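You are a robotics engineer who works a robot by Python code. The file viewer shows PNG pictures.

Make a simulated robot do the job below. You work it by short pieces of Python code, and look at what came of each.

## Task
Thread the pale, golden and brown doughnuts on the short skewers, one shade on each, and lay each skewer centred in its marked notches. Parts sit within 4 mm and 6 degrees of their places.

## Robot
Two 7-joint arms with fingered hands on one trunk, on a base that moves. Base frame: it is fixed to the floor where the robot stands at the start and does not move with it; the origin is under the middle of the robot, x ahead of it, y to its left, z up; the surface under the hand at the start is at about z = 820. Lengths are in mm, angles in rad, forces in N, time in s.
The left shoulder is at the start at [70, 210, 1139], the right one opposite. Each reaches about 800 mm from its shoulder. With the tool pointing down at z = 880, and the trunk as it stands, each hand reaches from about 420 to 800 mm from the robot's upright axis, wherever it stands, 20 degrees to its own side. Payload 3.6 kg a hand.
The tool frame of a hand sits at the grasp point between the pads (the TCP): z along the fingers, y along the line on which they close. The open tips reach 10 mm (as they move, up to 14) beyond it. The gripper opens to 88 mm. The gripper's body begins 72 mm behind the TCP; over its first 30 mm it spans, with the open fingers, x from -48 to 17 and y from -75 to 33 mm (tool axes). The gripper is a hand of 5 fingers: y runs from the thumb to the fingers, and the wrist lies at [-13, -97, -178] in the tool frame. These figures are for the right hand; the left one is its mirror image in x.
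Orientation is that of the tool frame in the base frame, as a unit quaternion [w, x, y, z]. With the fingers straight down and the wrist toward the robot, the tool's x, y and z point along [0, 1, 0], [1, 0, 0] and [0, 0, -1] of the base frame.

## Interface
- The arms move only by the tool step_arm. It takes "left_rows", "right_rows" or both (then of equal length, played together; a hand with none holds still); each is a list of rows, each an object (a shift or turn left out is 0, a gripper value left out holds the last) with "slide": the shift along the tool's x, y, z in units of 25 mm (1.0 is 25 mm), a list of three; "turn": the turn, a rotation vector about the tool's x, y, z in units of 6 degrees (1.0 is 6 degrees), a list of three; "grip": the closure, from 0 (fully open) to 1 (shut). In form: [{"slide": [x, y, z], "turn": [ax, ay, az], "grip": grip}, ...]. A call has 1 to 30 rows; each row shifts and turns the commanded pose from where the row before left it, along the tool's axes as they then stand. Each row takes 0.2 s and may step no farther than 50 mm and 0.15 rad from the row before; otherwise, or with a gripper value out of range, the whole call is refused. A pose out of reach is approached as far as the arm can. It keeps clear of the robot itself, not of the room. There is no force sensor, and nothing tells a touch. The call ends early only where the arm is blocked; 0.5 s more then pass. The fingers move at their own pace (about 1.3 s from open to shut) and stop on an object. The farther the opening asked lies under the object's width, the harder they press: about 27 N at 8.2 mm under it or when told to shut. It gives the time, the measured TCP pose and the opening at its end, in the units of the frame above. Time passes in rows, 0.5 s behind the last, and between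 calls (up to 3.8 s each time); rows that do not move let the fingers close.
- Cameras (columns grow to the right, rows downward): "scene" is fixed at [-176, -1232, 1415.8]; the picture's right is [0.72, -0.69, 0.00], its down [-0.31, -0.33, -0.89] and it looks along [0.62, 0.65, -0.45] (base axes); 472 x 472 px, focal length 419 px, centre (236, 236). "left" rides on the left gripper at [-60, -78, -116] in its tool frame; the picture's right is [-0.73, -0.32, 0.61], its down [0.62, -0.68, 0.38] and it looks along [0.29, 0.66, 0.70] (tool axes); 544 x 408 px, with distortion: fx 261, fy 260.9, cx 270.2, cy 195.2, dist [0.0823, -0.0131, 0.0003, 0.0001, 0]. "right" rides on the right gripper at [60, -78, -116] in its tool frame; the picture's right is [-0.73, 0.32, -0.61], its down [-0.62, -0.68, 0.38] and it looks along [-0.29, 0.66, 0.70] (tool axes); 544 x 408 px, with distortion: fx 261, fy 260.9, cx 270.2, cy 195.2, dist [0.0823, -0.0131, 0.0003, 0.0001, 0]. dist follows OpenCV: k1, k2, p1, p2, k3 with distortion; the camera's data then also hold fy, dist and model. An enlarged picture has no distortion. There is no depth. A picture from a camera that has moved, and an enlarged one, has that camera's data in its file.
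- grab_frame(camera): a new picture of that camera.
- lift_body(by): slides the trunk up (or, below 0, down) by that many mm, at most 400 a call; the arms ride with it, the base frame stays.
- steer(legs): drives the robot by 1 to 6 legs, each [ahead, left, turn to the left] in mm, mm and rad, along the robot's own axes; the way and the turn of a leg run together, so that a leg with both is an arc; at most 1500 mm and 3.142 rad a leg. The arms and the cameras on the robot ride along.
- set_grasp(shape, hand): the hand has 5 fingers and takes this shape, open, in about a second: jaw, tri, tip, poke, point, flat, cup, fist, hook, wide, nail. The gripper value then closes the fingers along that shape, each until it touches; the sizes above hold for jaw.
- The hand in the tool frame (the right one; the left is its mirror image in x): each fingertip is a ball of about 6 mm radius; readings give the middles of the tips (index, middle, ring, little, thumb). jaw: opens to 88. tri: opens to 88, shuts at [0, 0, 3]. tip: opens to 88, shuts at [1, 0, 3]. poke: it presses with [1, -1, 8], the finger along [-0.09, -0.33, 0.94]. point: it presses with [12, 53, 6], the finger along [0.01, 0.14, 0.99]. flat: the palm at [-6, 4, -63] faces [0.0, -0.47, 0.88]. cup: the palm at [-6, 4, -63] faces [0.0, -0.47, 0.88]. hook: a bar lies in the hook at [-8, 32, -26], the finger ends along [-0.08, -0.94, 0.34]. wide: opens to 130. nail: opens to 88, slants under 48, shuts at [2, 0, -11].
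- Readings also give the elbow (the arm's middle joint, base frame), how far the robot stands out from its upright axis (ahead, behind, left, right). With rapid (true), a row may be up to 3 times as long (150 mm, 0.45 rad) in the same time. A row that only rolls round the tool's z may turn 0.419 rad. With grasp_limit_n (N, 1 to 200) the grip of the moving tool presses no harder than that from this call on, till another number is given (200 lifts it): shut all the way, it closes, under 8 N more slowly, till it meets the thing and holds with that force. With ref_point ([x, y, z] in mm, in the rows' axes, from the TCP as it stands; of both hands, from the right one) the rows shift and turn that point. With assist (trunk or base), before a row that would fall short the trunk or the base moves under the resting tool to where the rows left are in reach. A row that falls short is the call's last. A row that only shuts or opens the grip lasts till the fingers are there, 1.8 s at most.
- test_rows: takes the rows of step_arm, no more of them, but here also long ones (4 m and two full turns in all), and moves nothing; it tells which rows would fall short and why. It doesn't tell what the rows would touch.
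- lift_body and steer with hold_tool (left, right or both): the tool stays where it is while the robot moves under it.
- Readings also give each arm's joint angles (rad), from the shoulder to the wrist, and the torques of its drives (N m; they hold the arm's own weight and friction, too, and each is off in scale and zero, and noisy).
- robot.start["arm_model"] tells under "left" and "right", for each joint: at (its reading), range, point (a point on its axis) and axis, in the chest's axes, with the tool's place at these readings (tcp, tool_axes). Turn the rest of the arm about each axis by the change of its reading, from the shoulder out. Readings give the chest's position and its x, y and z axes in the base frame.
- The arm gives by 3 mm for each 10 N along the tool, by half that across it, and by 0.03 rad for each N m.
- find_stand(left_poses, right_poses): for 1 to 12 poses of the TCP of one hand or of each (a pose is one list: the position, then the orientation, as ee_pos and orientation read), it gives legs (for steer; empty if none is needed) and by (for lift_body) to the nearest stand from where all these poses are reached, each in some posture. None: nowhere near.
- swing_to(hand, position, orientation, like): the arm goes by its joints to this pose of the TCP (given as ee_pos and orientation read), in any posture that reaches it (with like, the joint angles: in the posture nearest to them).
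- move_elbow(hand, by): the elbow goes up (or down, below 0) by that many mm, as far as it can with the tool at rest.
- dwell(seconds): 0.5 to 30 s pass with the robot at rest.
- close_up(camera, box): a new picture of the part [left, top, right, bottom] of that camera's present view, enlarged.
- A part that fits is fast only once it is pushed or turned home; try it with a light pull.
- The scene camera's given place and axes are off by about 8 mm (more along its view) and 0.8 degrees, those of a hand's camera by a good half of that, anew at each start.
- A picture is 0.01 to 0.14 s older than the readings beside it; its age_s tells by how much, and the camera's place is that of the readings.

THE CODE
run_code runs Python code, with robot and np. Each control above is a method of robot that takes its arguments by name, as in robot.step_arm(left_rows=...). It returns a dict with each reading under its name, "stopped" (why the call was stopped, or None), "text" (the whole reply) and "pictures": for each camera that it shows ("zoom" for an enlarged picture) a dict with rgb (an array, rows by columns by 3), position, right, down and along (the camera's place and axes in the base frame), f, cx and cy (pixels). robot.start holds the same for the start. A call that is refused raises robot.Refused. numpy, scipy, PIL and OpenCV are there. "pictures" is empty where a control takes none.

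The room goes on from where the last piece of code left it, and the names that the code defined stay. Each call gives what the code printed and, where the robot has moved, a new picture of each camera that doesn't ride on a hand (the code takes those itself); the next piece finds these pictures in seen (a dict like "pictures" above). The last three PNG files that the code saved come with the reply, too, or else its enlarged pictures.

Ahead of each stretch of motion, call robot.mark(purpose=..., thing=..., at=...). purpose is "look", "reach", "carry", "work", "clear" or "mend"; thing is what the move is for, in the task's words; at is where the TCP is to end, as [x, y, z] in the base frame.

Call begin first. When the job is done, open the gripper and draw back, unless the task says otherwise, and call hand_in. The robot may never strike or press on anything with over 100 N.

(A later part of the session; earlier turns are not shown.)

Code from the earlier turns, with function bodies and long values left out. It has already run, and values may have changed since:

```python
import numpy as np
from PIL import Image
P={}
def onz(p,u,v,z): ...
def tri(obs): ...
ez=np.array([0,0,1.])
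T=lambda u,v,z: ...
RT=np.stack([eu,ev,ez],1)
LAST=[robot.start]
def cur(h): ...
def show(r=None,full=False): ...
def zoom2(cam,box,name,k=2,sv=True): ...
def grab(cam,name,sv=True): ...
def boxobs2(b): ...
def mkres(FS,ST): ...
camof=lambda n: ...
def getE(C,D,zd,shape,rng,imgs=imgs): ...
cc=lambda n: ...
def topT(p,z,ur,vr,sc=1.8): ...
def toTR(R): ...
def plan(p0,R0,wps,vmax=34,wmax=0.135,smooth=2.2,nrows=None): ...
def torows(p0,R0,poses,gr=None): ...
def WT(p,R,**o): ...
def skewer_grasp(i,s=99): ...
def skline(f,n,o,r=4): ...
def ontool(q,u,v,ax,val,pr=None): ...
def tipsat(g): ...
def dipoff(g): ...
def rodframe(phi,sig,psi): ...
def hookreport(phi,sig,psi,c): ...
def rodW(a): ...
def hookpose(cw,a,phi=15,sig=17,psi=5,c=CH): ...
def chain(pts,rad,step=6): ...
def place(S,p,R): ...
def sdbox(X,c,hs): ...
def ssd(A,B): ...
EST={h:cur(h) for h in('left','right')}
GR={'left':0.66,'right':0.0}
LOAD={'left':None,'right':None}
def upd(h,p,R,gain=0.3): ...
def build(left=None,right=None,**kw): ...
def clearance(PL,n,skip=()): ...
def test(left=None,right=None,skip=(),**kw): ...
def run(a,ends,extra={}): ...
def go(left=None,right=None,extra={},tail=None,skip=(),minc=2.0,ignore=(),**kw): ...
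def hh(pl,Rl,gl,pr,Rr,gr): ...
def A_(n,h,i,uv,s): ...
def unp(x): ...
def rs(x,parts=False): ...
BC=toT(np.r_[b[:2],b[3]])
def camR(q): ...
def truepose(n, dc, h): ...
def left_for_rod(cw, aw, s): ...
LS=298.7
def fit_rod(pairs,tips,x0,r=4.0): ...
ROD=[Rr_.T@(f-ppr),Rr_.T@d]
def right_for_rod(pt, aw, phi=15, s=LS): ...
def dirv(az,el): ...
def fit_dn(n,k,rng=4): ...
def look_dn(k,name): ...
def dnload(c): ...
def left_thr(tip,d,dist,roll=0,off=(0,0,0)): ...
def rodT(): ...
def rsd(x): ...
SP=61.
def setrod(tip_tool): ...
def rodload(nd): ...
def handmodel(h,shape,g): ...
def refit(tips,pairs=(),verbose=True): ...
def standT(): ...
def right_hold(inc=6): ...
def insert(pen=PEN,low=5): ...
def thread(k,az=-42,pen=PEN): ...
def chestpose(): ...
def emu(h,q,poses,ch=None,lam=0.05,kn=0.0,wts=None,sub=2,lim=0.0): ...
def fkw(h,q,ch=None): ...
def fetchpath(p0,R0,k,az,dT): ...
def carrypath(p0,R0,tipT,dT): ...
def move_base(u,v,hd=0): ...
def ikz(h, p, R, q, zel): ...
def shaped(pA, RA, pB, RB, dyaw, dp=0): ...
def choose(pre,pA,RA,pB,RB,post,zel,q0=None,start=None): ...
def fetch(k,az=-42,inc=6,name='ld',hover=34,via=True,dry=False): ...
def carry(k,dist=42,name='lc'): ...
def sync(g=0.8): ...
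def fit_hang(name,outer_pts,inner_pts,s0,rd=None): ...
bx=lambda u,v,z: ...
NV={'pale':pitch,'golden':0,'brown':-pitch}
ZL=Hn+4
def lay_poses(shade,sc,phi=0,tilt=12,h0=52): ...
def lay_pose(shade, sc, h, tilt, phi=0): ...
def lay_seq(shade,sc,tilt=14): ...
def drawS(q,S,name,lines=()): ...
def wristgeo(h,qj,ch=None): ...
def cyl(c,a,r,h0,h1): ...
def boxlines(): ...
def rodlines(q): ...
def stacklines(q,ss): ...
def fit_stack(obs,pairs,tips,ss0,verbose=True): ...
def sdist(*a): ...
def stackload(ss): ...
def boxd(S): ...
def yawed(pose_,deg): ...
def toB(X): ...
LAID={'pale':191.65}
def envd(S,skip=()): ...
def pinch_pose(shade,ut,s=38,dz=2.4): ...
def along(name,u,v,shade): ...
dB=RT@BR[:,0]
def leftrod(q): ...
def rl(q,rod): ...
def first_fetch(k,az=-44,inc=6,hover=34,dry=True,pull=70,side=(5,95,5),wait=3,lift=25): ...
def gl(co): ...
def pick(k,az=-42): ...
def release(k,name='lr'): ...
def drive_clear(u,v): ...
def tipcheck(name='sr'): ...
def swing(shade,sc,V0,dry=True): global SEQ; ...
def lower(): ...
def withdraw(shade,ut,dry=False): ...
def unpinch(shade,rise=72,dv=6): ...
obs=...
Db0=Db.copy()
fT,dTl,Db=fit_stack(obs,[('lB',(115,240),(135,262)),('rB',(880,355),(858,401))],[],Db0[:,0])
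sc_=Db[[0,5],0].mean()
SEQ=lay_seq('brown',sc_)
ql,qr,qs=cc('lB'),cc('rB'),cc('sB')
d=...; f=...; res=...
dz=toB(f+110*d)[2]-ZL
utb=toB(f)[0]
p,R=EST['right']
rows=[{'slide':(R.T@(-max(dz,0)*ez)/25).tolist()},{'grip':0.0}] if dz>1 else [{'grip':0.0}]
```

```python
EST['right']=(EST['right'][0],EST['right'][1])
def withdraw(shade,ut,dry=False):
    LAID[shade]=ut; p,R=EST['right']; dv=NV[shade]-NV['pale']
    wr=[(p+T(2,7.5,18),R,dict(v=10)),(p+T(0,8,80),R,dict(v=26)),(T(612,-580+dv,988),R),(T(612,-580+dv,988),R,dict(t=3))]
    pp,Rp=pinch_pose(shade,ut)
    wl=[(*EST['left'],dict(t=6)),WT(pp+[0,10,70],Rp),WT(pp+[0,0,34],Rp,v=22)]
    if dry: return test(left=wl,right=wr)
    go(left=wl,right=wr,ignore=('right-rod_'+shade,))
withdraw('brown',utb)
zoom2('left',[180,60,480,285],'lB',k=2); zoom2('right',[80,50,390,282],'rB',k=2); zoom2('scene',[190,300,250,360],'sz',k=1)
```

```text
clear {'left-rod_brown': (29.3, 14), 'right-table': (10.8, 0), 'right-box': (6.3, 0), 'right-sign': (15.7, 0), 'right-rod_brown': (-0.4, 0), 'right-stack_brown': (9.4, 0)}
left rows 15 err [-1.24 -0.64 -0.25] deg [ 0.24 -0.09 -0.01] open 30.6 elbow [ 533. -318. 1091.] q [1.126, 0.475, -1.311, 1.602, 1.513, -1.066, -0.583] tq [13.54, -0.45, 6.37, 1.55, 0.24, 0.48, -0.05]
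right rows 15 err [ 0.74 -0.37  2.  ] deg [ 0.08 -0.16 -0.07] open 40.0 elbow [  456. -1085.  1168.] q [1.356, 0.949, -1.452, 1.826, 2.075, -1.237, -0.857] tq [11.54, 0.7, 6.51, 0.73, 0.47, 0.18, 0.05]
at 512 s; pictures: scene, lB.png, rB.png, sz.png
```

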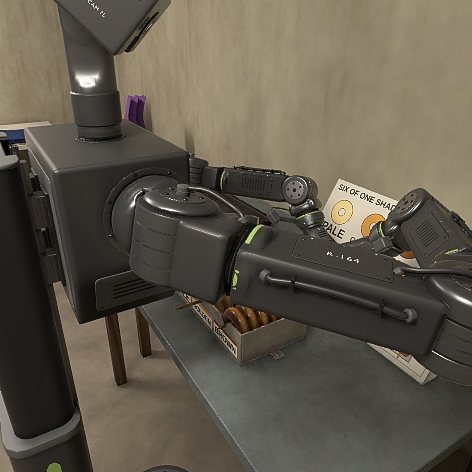

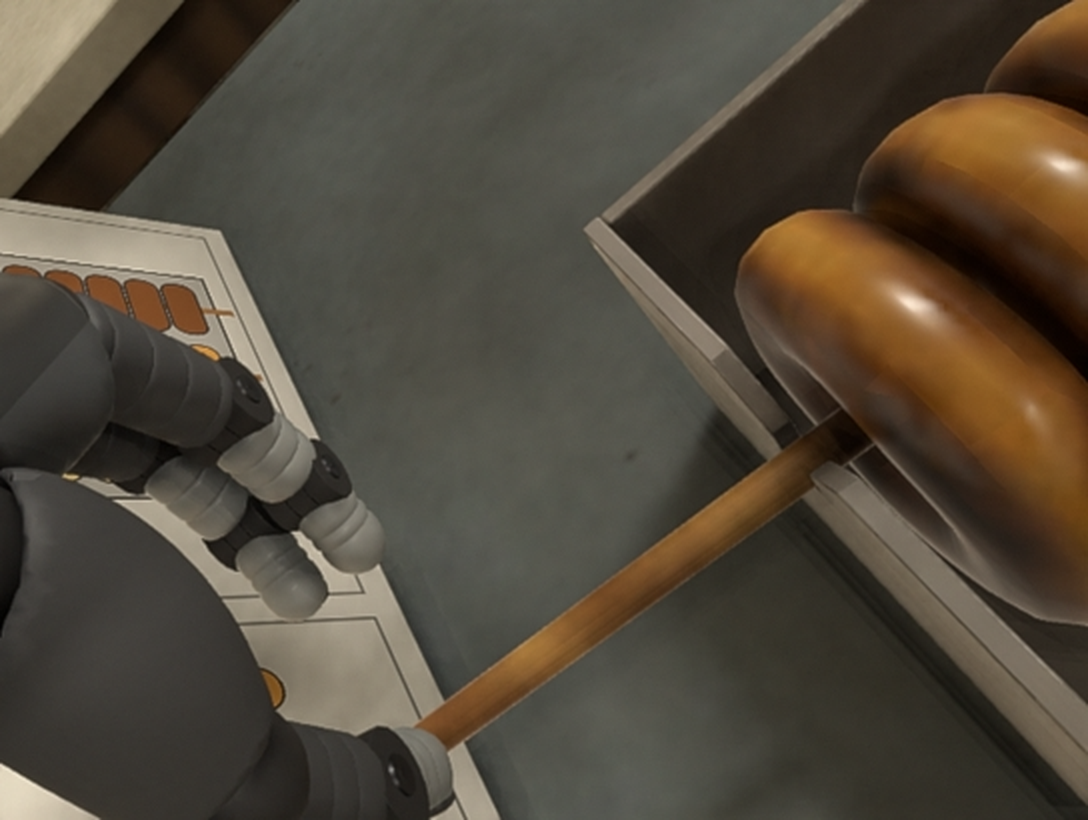

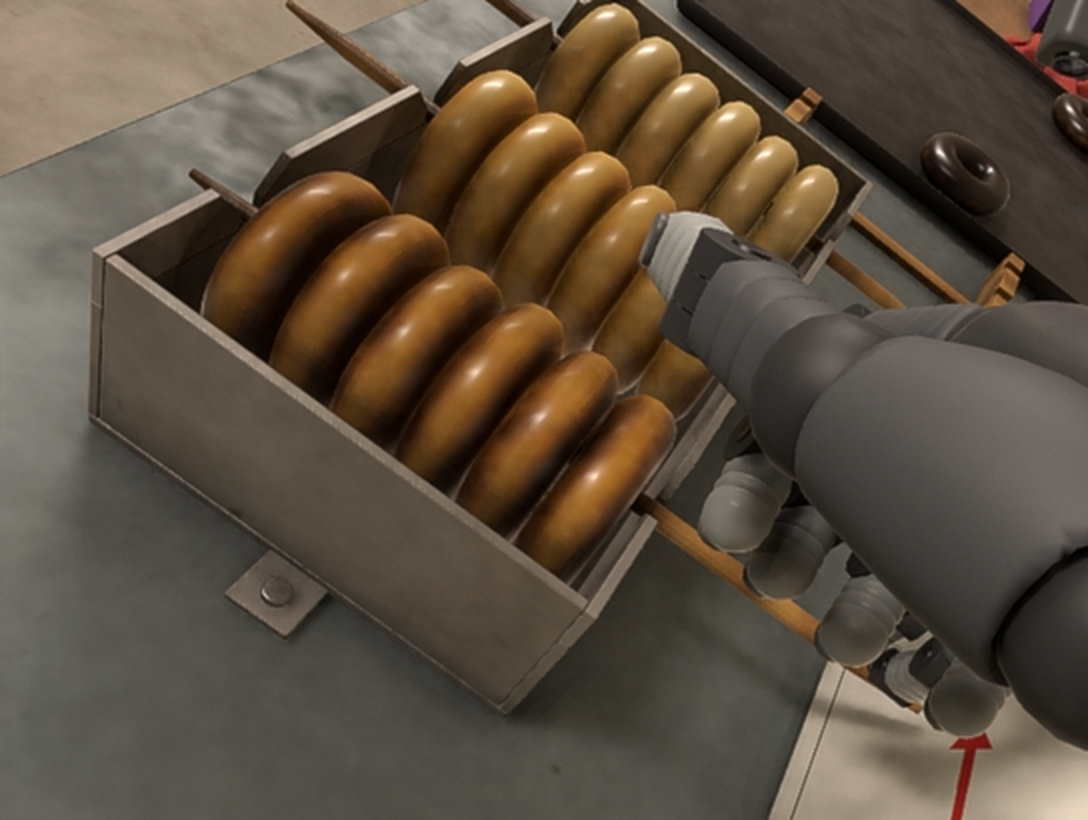

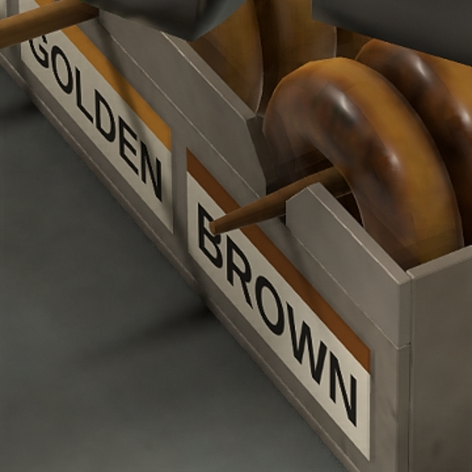

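```python
t1,t2=along('sz',212,228,'brown'),along('rB',193,173,'brown'); print(t1,t2)
ql=cc('lB'); pl,Rl_=cur('left'); ys=[]
for a_,b_ in(((425,718),(452,748)),((600,586),(624,622))):
    X=(onz(ql,*a_,BC[2]+ZL)+onz(ql,*b_,BC[2]+ZL))/2; print(toB(X),Rl_.T@(X-pl)); ys.append(toB(X)[1])
ut=(t1[0]+t2[0])/2+LS; print('tail',ut); LAID['brown']=ut; assert 192<ut<200
upd('left',*EST['left'],gain=0.6)
pp,Rp=pinch_pose('brown',ut,s=37); pp=pp+[0,ys[0]-NV['brown'],0]
robot.mark(purpose='reach',thing='tail of the brown skewer',at=T(*pp).tolist())
go(left=[WT(pp,Rp,v=12)],tail={'left':[{'slide':[0,0,0]},{'grip':1.0}]},extra={'grasp_limit_n':6},minc=1)
ft=np.array(LAST[0]['left_fingertips']); w=ft[:2,1].mean()-ft[4,1]; print(ft.tolist(),w,toB(cur('left')[0])); assert 14.5<w<21
p,R=EST['left']; push=ut-LS/2+7+2.3
robot.mark(purpose='work',thing='centre the brown skewer in its notches',at=(p-(ut-LS/2)*dB).tolist())
go(left=[(p-push*dB+0.4*ez,R,dict(v=9))],ignore=('left-rod_brown',),minc=1)
print(LAST[0]['left_fingertips'],toB(cur('left')[0]))
zoom2('left',[200,60,520,300],'lB',k=1); zoom2('scene',[175,305,235,365],'sz',k=1); zoom2('right',[80,50,390,282],'rB',k=2)
```

```text
(np.float64(-102.7), np.float64(0.6)) (np.float64(-102.7), np.float64(1.1))
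[ 163.29 -103.89   61.05] [ 6.51 -1.38 36.16]
[ 122.13 -104.29   61.05] [-34.65  -0.97  36.1 ]
tail 196.0
clear {'left-rod_brown': (9.8, 5)}
left rows 8 err [-0.21  2.12  0.95] deg [ 0.13 -0.1  -0.01] open 4.4 elbow [ 526. -323. 1076.] q [1.073, 0.463, -1.323, 1.548, 1.494, -1.026, -0.642] tq [13.62, 0.45, 6.09, 1.91, 0.21, 0.31, -0.07]
[[-7.9, 8.1, 4.3], [8.4, 7.8, 3.1], [21.2, -5.8, -48.7], [29.8, -7.4, -54.3], [-0.8, -7.4, 2.1]] 15.35 [ 158.76 -101.77   64.39]
clear {'left-box': (5.7, 8), 'left-rod_brown': (-5.5, 8), 'left-stack_brown': (8.5, 8)}
left rows 9 err [ 0.49 -1.29  0.66] deg [ 0.09 -0.07 -0.01] open 4.7 elbow [ 507. -299. 1071.] q [1.028, 0.55, -1.351, 1.798, 1.37, -1.0, -0.452] tq [10.17, 1.31, 4.28, 2.67, 0.62, -0.48, 0.03]
[[-7.9, 8.1, 4.3], [6.8, 8.0, 2.4], [21.6, -3.0, -55.2], [31.0, -5.7, -59.5], [-0.5, -8.6, 2.4]] [ 103.47 -104.53   64.79]
at 518 s; pictures: scene, lB.png, sz.png, rB.png
```

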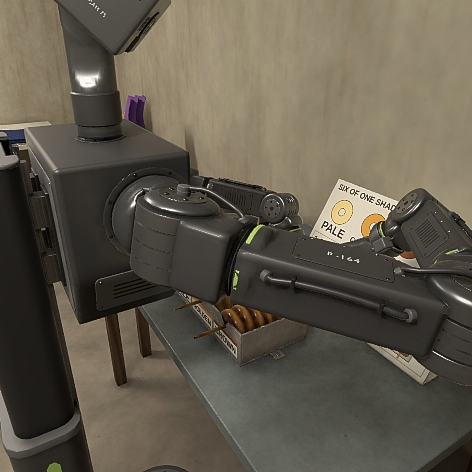

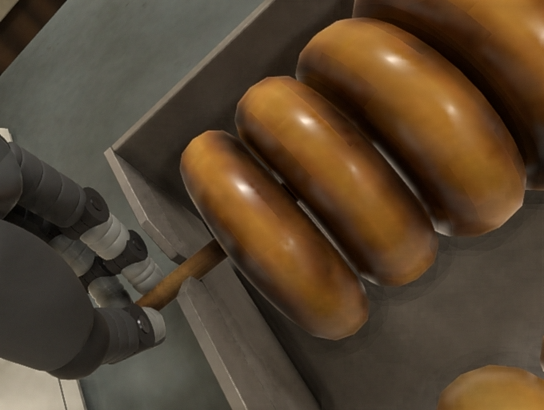

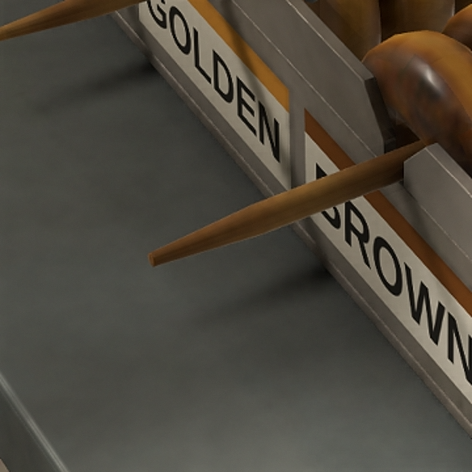

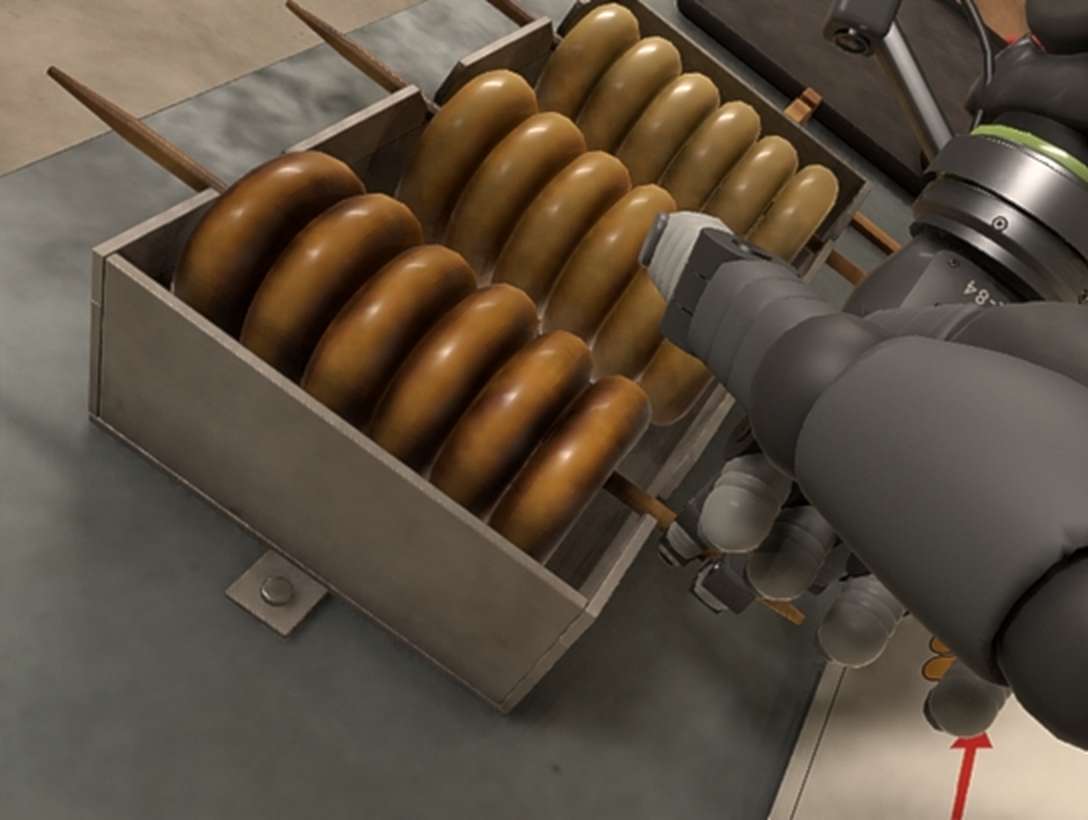

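```python
t1,t2,t3=along('sz',151,260,'brown'),along('rB',50,70,'brown'),along('rB',802,620,'brown'); print(t1,t2,t3)
over=-LS/2-np.mean([t1[0],t2[0],t3[0]-LS]); print('over',over); assert 3<over<13
p,R=EST['left']; b_=over+3.4
run({'left_rows':torows(p,R,[(p+b_*t*dB,R) for t in (0.3,0.7,1.0)])},{'left':(p+(b_-0.3)*dB,R)})
zoom2('scene',[175,305,235,365],'sz',k=1); zoom2('right',[80,50,390,282],'rB',k=2)
```

```text
(np.float64(-153.8), np.float64(1.6)) (np.float64(-156.6), np.float64(2.1)) (np.float64(145.0), np.float64(0.6))
over 5.349999999999994
left rows 3 err [-1.3  -0.14  0.66] deg [ 0.05  0.06 -0.12] open 3.5 elbow [ 514. -300. 1073.] q [1.033, 0.538, -1.344, 1.763, 1.393, -1.005, -0.482] tq [13.1, 1.82, 5.86, 0.0, -0.7, 0.16, -0.23]
at 519 s; pictures: scene, sz.png, rB.png
```

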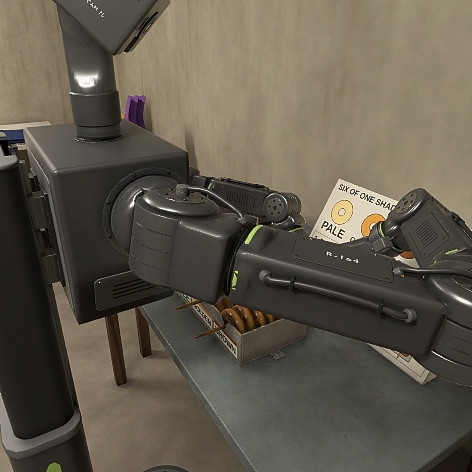

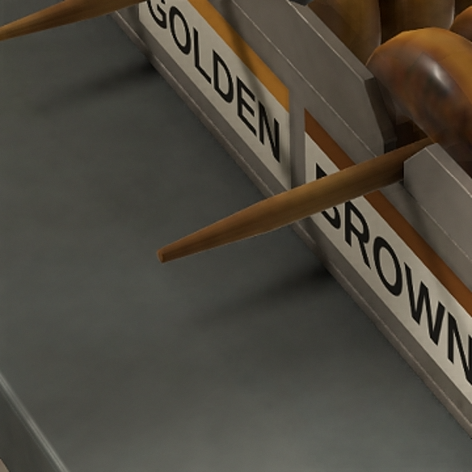

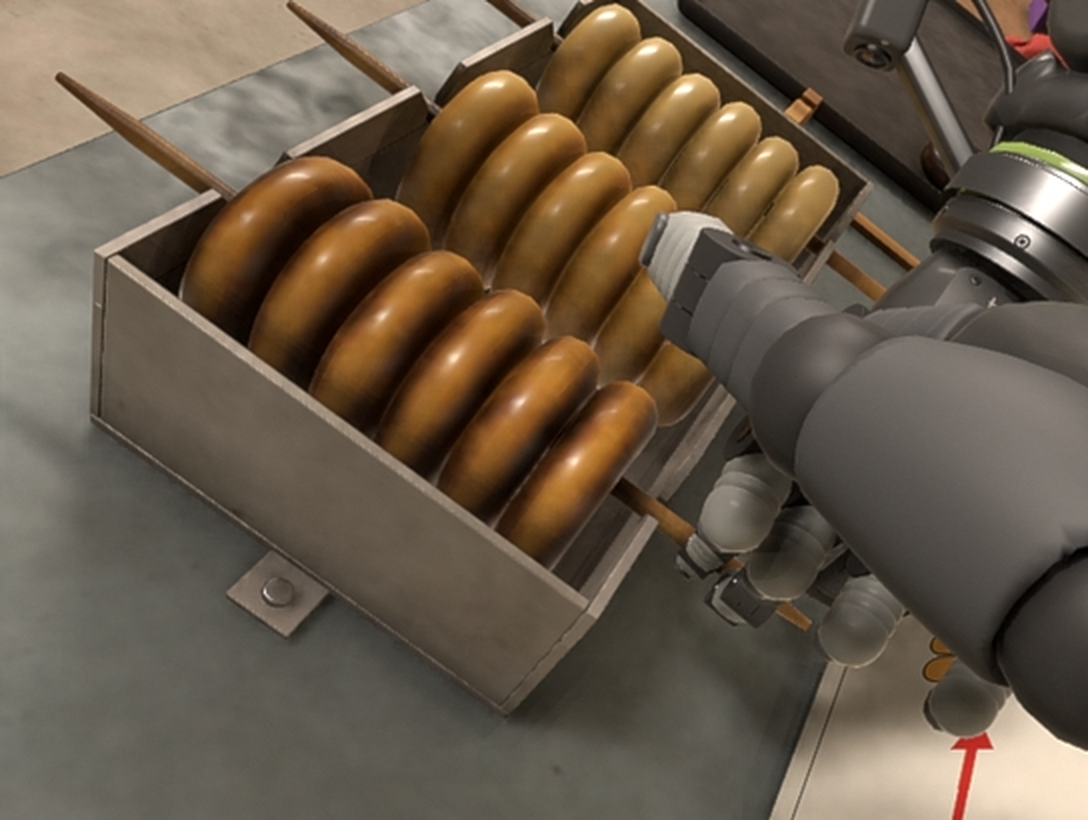

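```python
t1,t2,t3=along('sz',160,256,'brown'),along('rB',58,77,'brown'),along('rB',811,627,'brown'); print(t1,t2,t3, 'golden tip in same picture',along('rB',289,4,'golden'))
X,e=tri([(cc('sz'),160,256),(cc('rB'),58,77)]); print(toB(X),e)
over=-LS/2-np.mean([t1[0],t2[0],t3[0]-LS]); print('over',over); assert 1<over<5
p,R=EST['left']; b_=over+0.4
run({'left_rows':torows(p,R,[(p+b_*t*dB,R) for t in (0.5,1.0)])},{'left':(p+b_*dB,R)})
zoom2('scene',[175,305,235,365],'sz',k=1); zoom2('right',[80,50,390,282],'rB',k=2)
```

```text
(np.float64(-151.3), np.float64(1.5)) (np.float64(-153.9), np.float64(2.4)) (np.float64(148.5), np.float64(0.6)) golden tip in same picture (np.float64(-150.1), np.float64(1.7))
[-152.18 -108.06   61.58] [0.36147736408267206, 0.3614773640828922]
over 2.450000000000017
left rows 2 err [-0.75  0.7   0.46] deg [ 0.03  0.04 -0.08] open 4.2 elbow [ 513. -298. 1070.] q [1.035, 0.534, -1.342, 1.752, 1.398, -1.007, -0.489] tq [12.6, 2.26, 5.82, 0.91, -0.59, 0.27, -0.16]
at 520 s; pictures: scene, sz.png, rB.png
```

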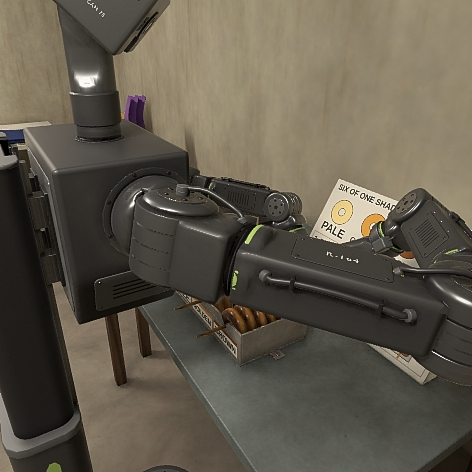

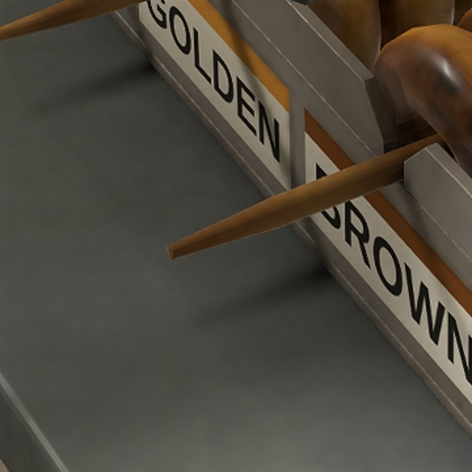

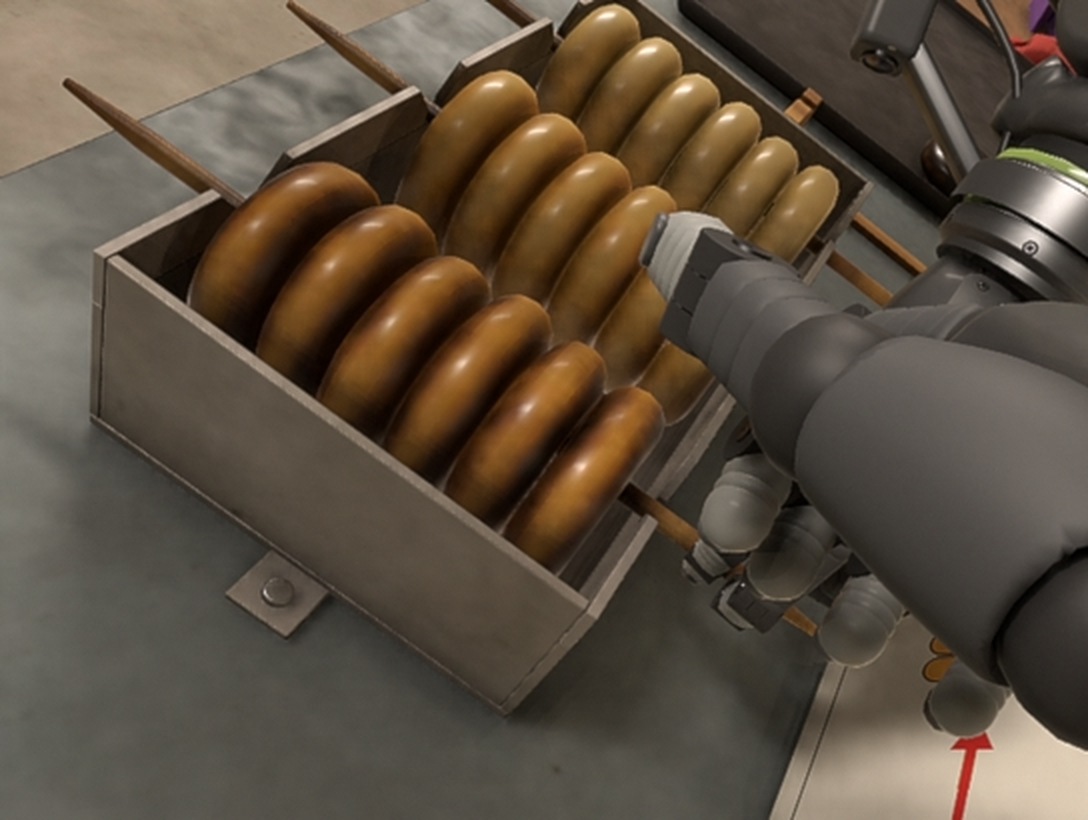

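```python
t1,t2=along('sz',170,252,'brown'),along('rB',66,82,'brown'); X,e=tri([(cc('sz'),170,252),(cc('rB'),66,82)]); print(t1,t2,toB(X),-LS/2)
assert abs(toB(X)[0]+LS/2)<1.5
LAID['brown']=LS/2; p,R=EST['left']
robot.mark(purpose='clear',thing='skewer with the brown doughnuts',at=(p+110*ez+T(0,45,0)).tolist())
GR['left']=0.70
a,W,PL,n=build(left=[(p+20*ez,R,dict(v=12)),(p+55*ez+T(0,8,0),R,dict(v=24)),(p+110*ez+T(0,45,0),R,dict(v=28,grip=0.0,gat=0.3))]); c=clearance(PL,n); print(c); assert min(v[0] for v in c.values())>3
a['left_rows']=[{'grip':0.70}]+a['left_rows']
run(a,{'left':W['left'][-1][:2]})
zoom2('scene',[175,305,235,365],'sz',k=1); zoom2('right',[80,20,420,275],'rB',k=2); zoom2('left',[200,40,544,298],'lB',k=2)
```

```text
(np.float64(-148.5), np.float64(1.4)) (np.float64(-151.1), np.float64(2.1)) [-149.38 -107.85   61.65] -149.35
{'left-box': (16.5, 0), 'left-rod_brown': (7.8, 0), 'left-stack_brown': (19.5, 0)}
left rows 9 err [-0.07 -0.61 -0.38] deg [ 0.04 -0.08  0.06] open 82.4 elbow [ 512. -260. 1124.] q [1.199, 0.682, -1.223, 1.916, 1.592, -1.169, -0.436] tq [13.02, 1.18, 6.55, 0.93, 0.27, 0.37, -0.06]
at 524 s; pictures: scene, sz.png, rB.png, lB.png
```

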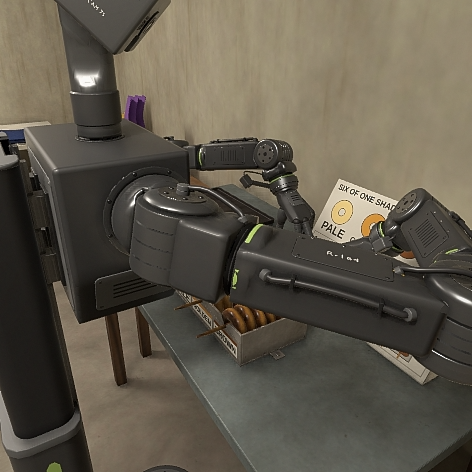

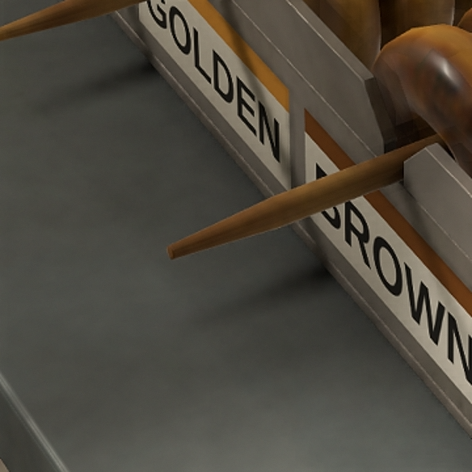

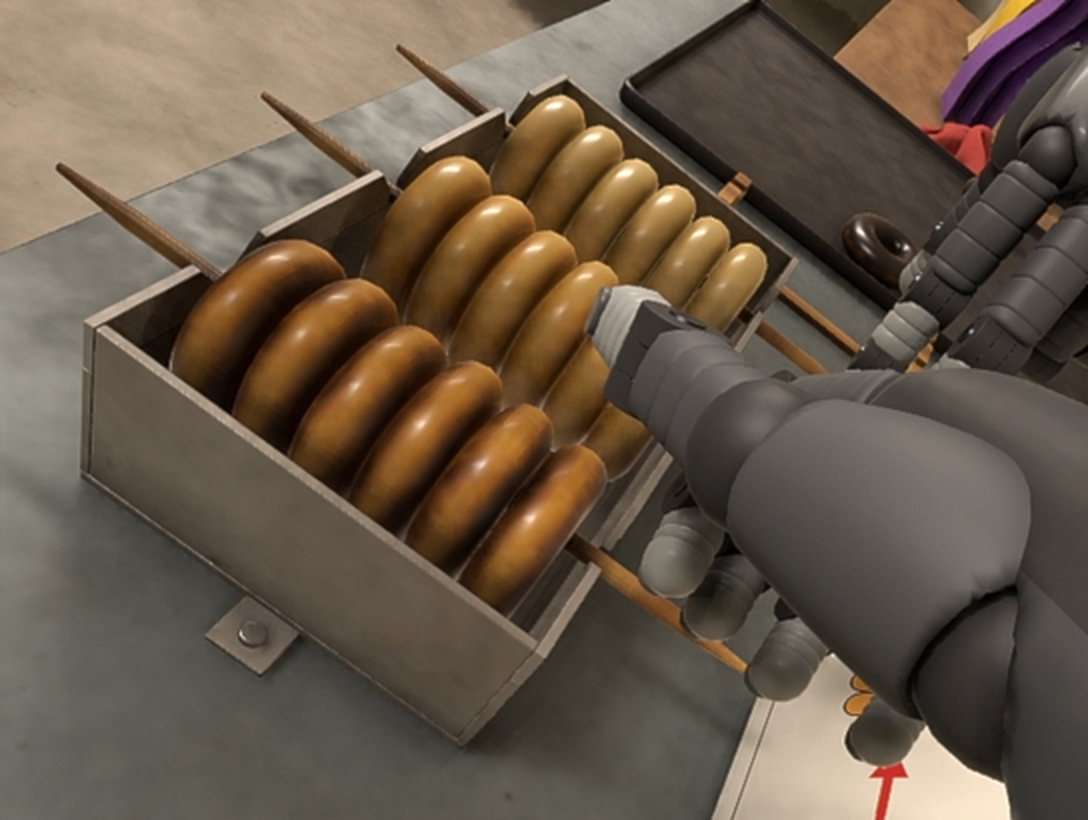

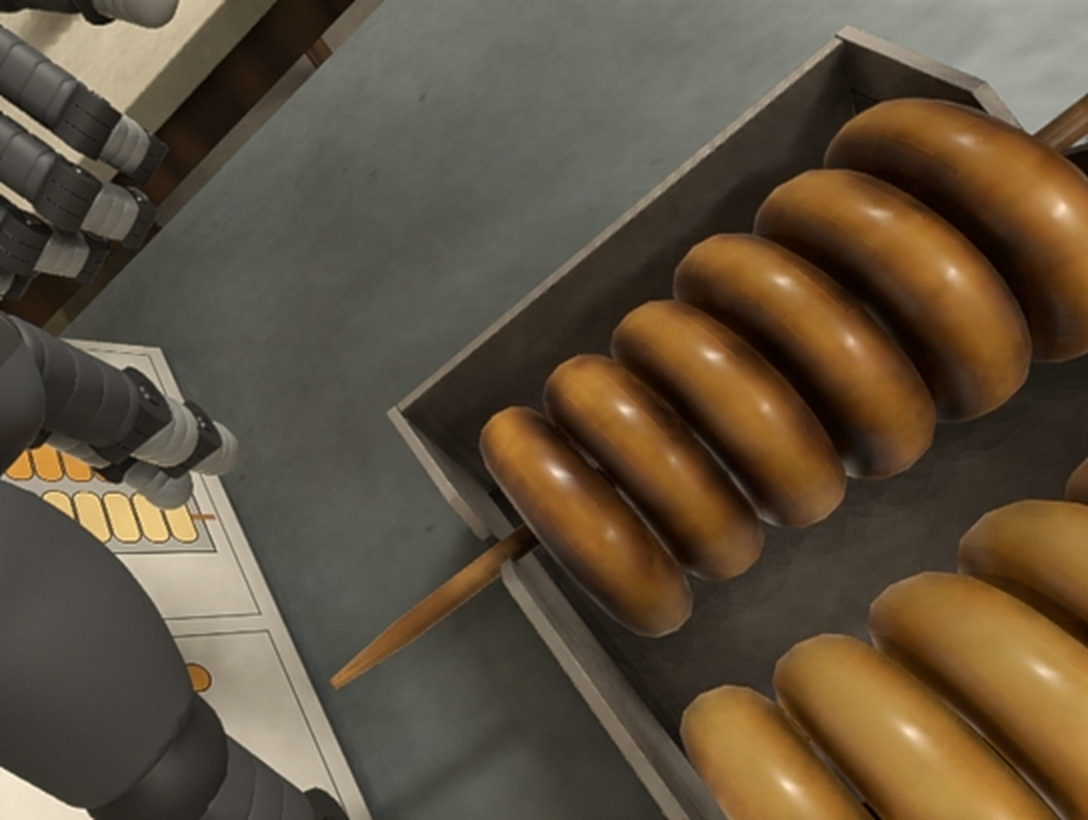

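```python
print('brown tip',along('sz',170,252,'brown'),along('rB',58,166,'brown'),'tail',along('lB',334,685,'brown'))
print('golden tip',along('rB',264,94,'golden'),'pale tip',along('rB',399,46,'pale'))
zoom2('scene',[145,265,245,365],'sB',k=2); grab('left','lA'); grab('right','rA')
```

```text
brown tip (np.float64(-148.5), np.float64(1.4)) (np.float64(-151.3), np.float64(2.1)) tail (np.float64(150.9), np.float64(2.1))
golden tip (np.float64(-150.0), np.float64(1.0)) pale tip (np.float64(-150.1), np.float64(1.4))
at 524 s; pictures: sB.png, lA.png, rA.png
```

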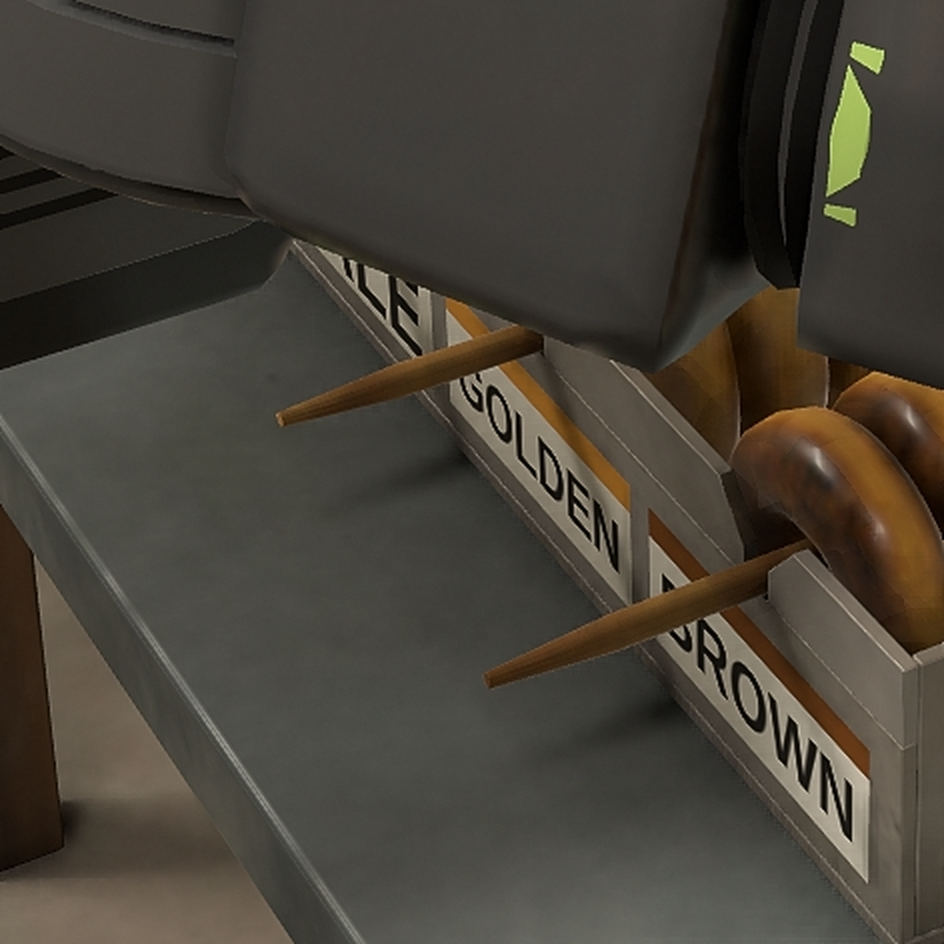

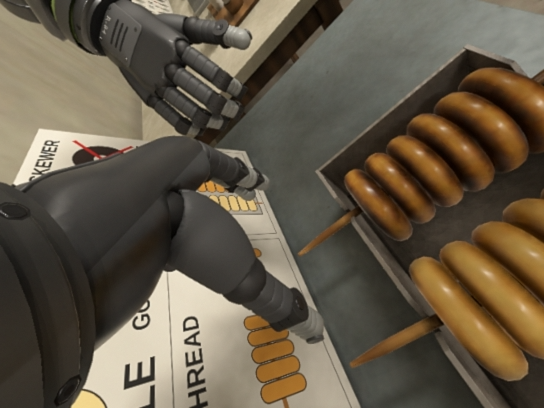

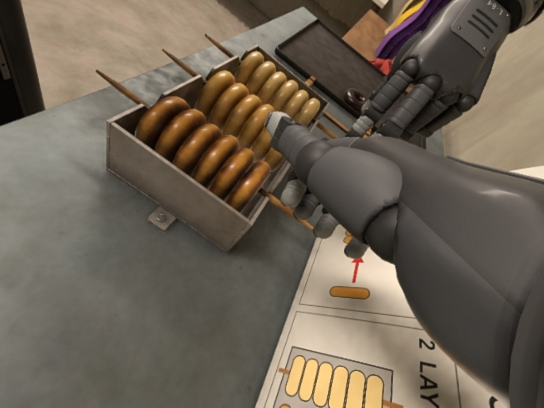

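```python
assert drive_clear(2,-310)>40
st=standT(); robot.mark(purpose='clear',thing='the box with the three skewers',at=(EST['right'][0]+T(2-st[0],-310-st[1],0)).tolist())
move_base(2,-310); sync(); show()
zoom2('scene',[140,225,320,405],'sB',k=2); zoom2('scene',[0,0,472,472],'sA',k=1,sv=False)
a0=np.asarray(P['scene0']['rgb']).astype(np.uint8); a1=np.asarray(P['sA']['rgb']).astype(np.uint8)
Image.fromarray(np.hstack([a0,a1])).resize((1888,944),Image.LANCZOS).save('a.png')
grab('left','lA')
```

```text
{}
leg [-193.89012863445123, 329.6692489423123, 0.013324502004697453]
left after drive [-8.26  1.53 -0.06]
right after drive [-7.47 -0.02  0.8 ]
stand [   9.29 -305.02    0.  ] -0.13318415433886255 None
t 526.3 stopped None base [-55.9, -300.0, -0.217] chest [-58.2, -297.1, 1208.9]
  left T [ 444.66 -270.18  996.3 ] open 82.4 elbowT [ 313.   79. 1125.] q [1.201, 0.684, -1.223, 1.916, 1.593, -1.171, -0.436]
  right T [ 421.96 -449.12  989.4 ] open 40.0 elbowT [ 272. -749. 1172.] q [1.354, 0.949, -1.452, 1.826, 2.075, -1.236, -0.859]
at 526 s; pictures: scene, sB.png, a.png, lA.png
```

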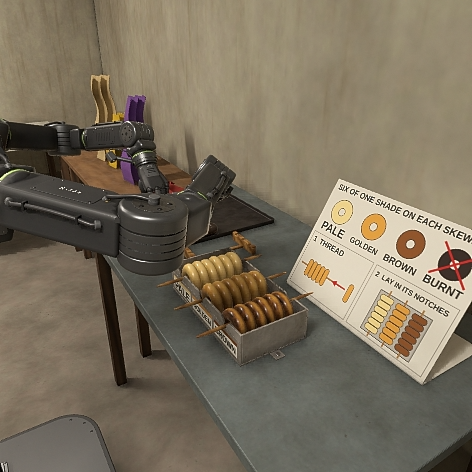

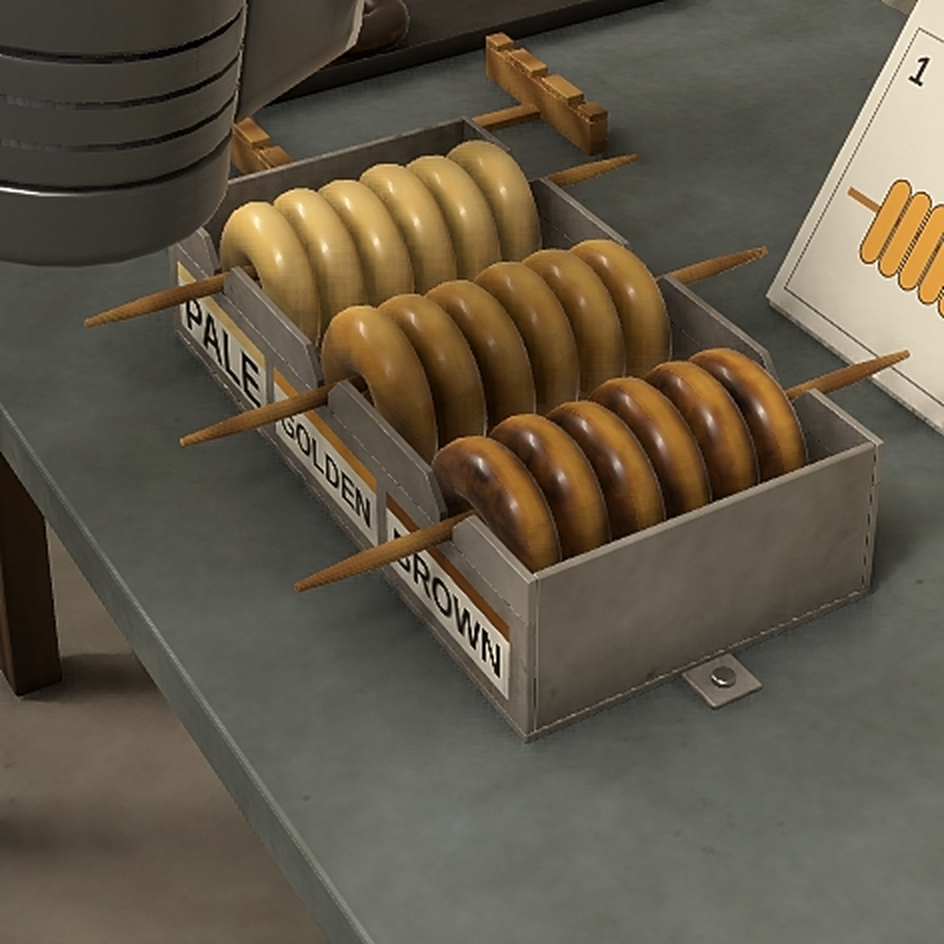

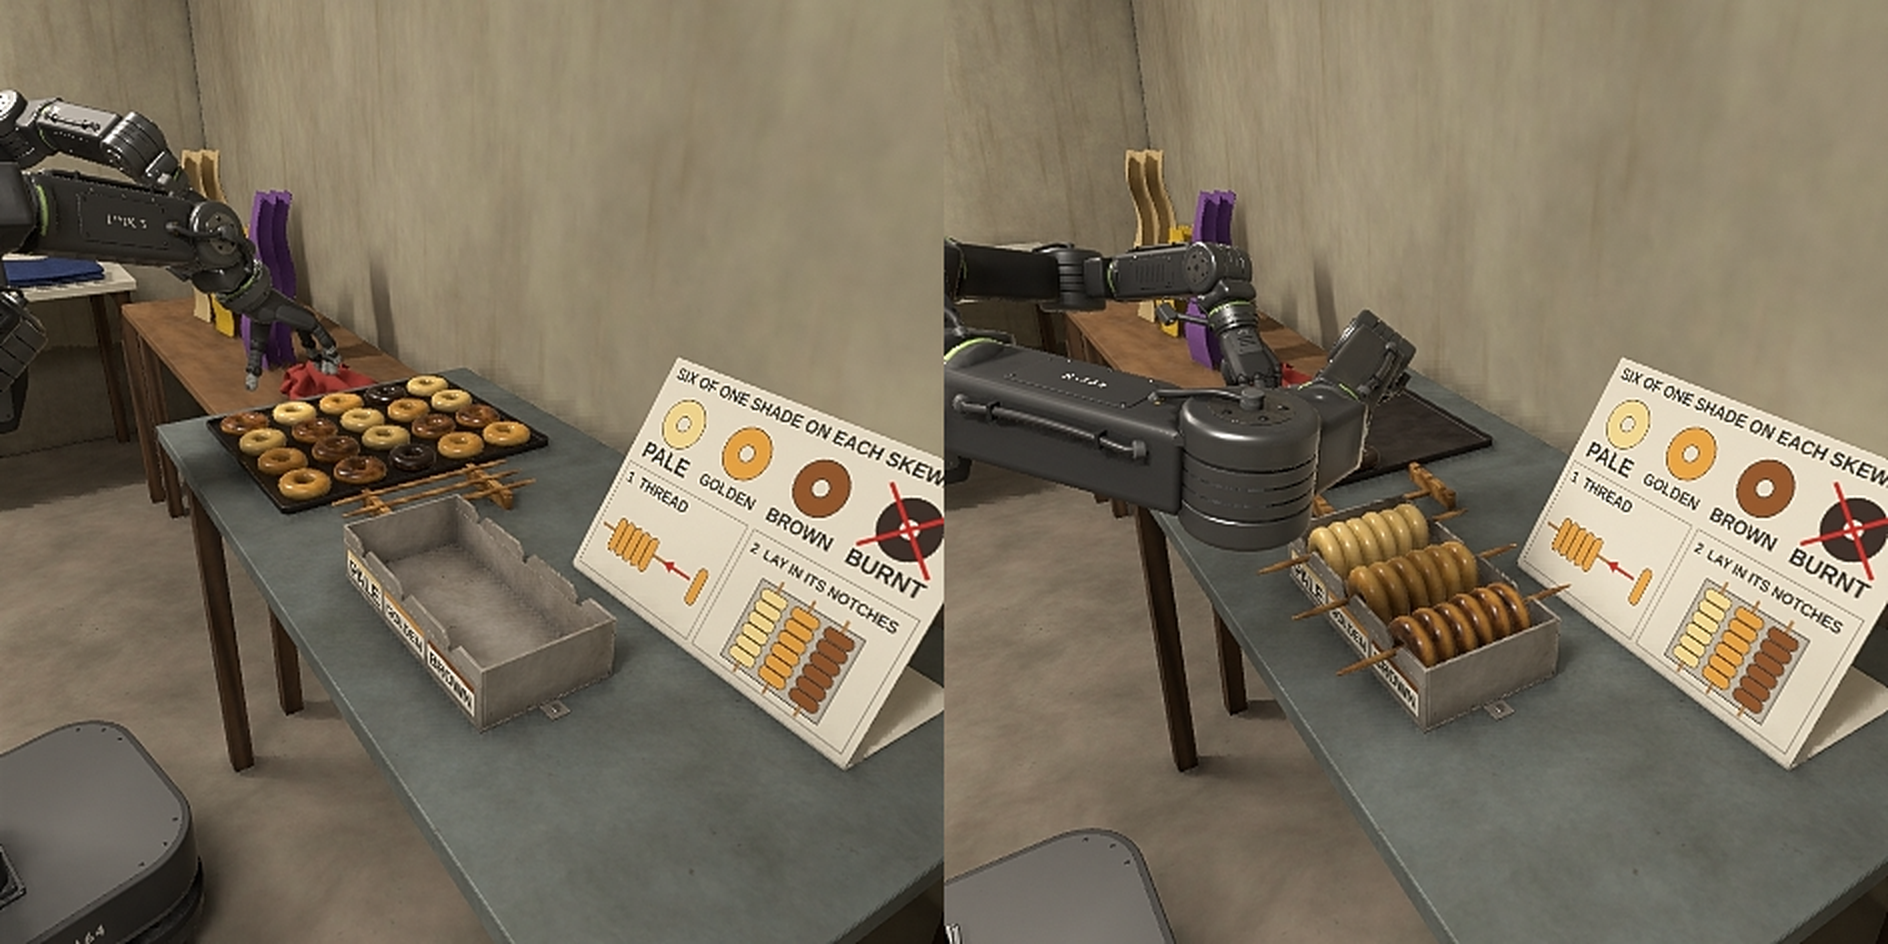

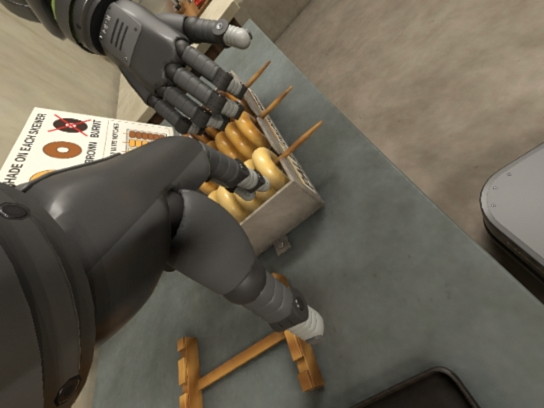

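```python
for s_,(a_,b_) in dict(pale=((86,324),(636,157)),golden=((182,442),(766,249)),brown=((297,588),(908,354))).items():
    n_,f_=along('sB',*a_,s_),along('sB',*b_,s_); print(s_,n_,f_,'centre offset %.1f'%((n_[0]+f_[0])/2))
zoom2('right',[120,60,480,330],'rB',k=2)
```

```text
pale (np.float64(-148.8), np.float64(1.3)) (np.float64(149.1), np.float64(0.6)) centre offset 0.1
golden (np.float64(-148.4), np.float64(0.6)) (np.float64(151.6), np.float64(0.7)) centre offset 1.6
brown (np.float64(-148.4), np.float64(1.7)) (np.float64(149.6), np.float64(0.4)) centre offset 0.6
at 526 s; pictures: rB.png
```

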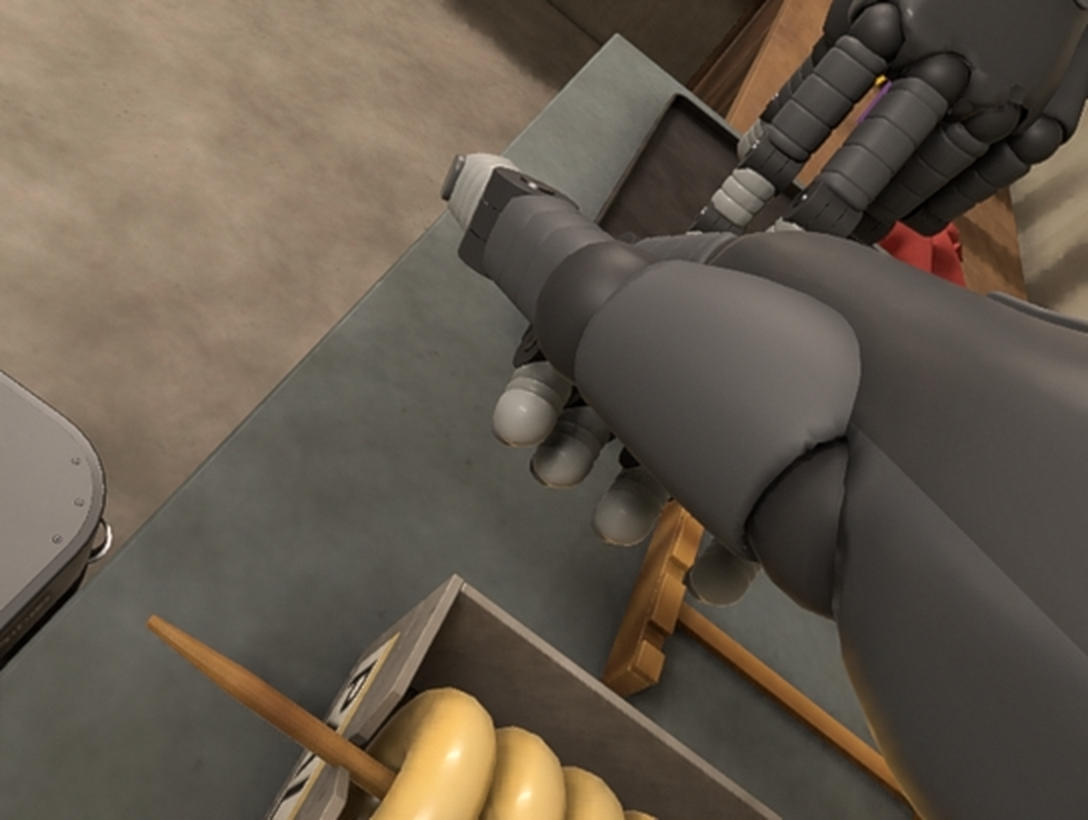

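Request:
hand_in()

```text
Handed in.
```

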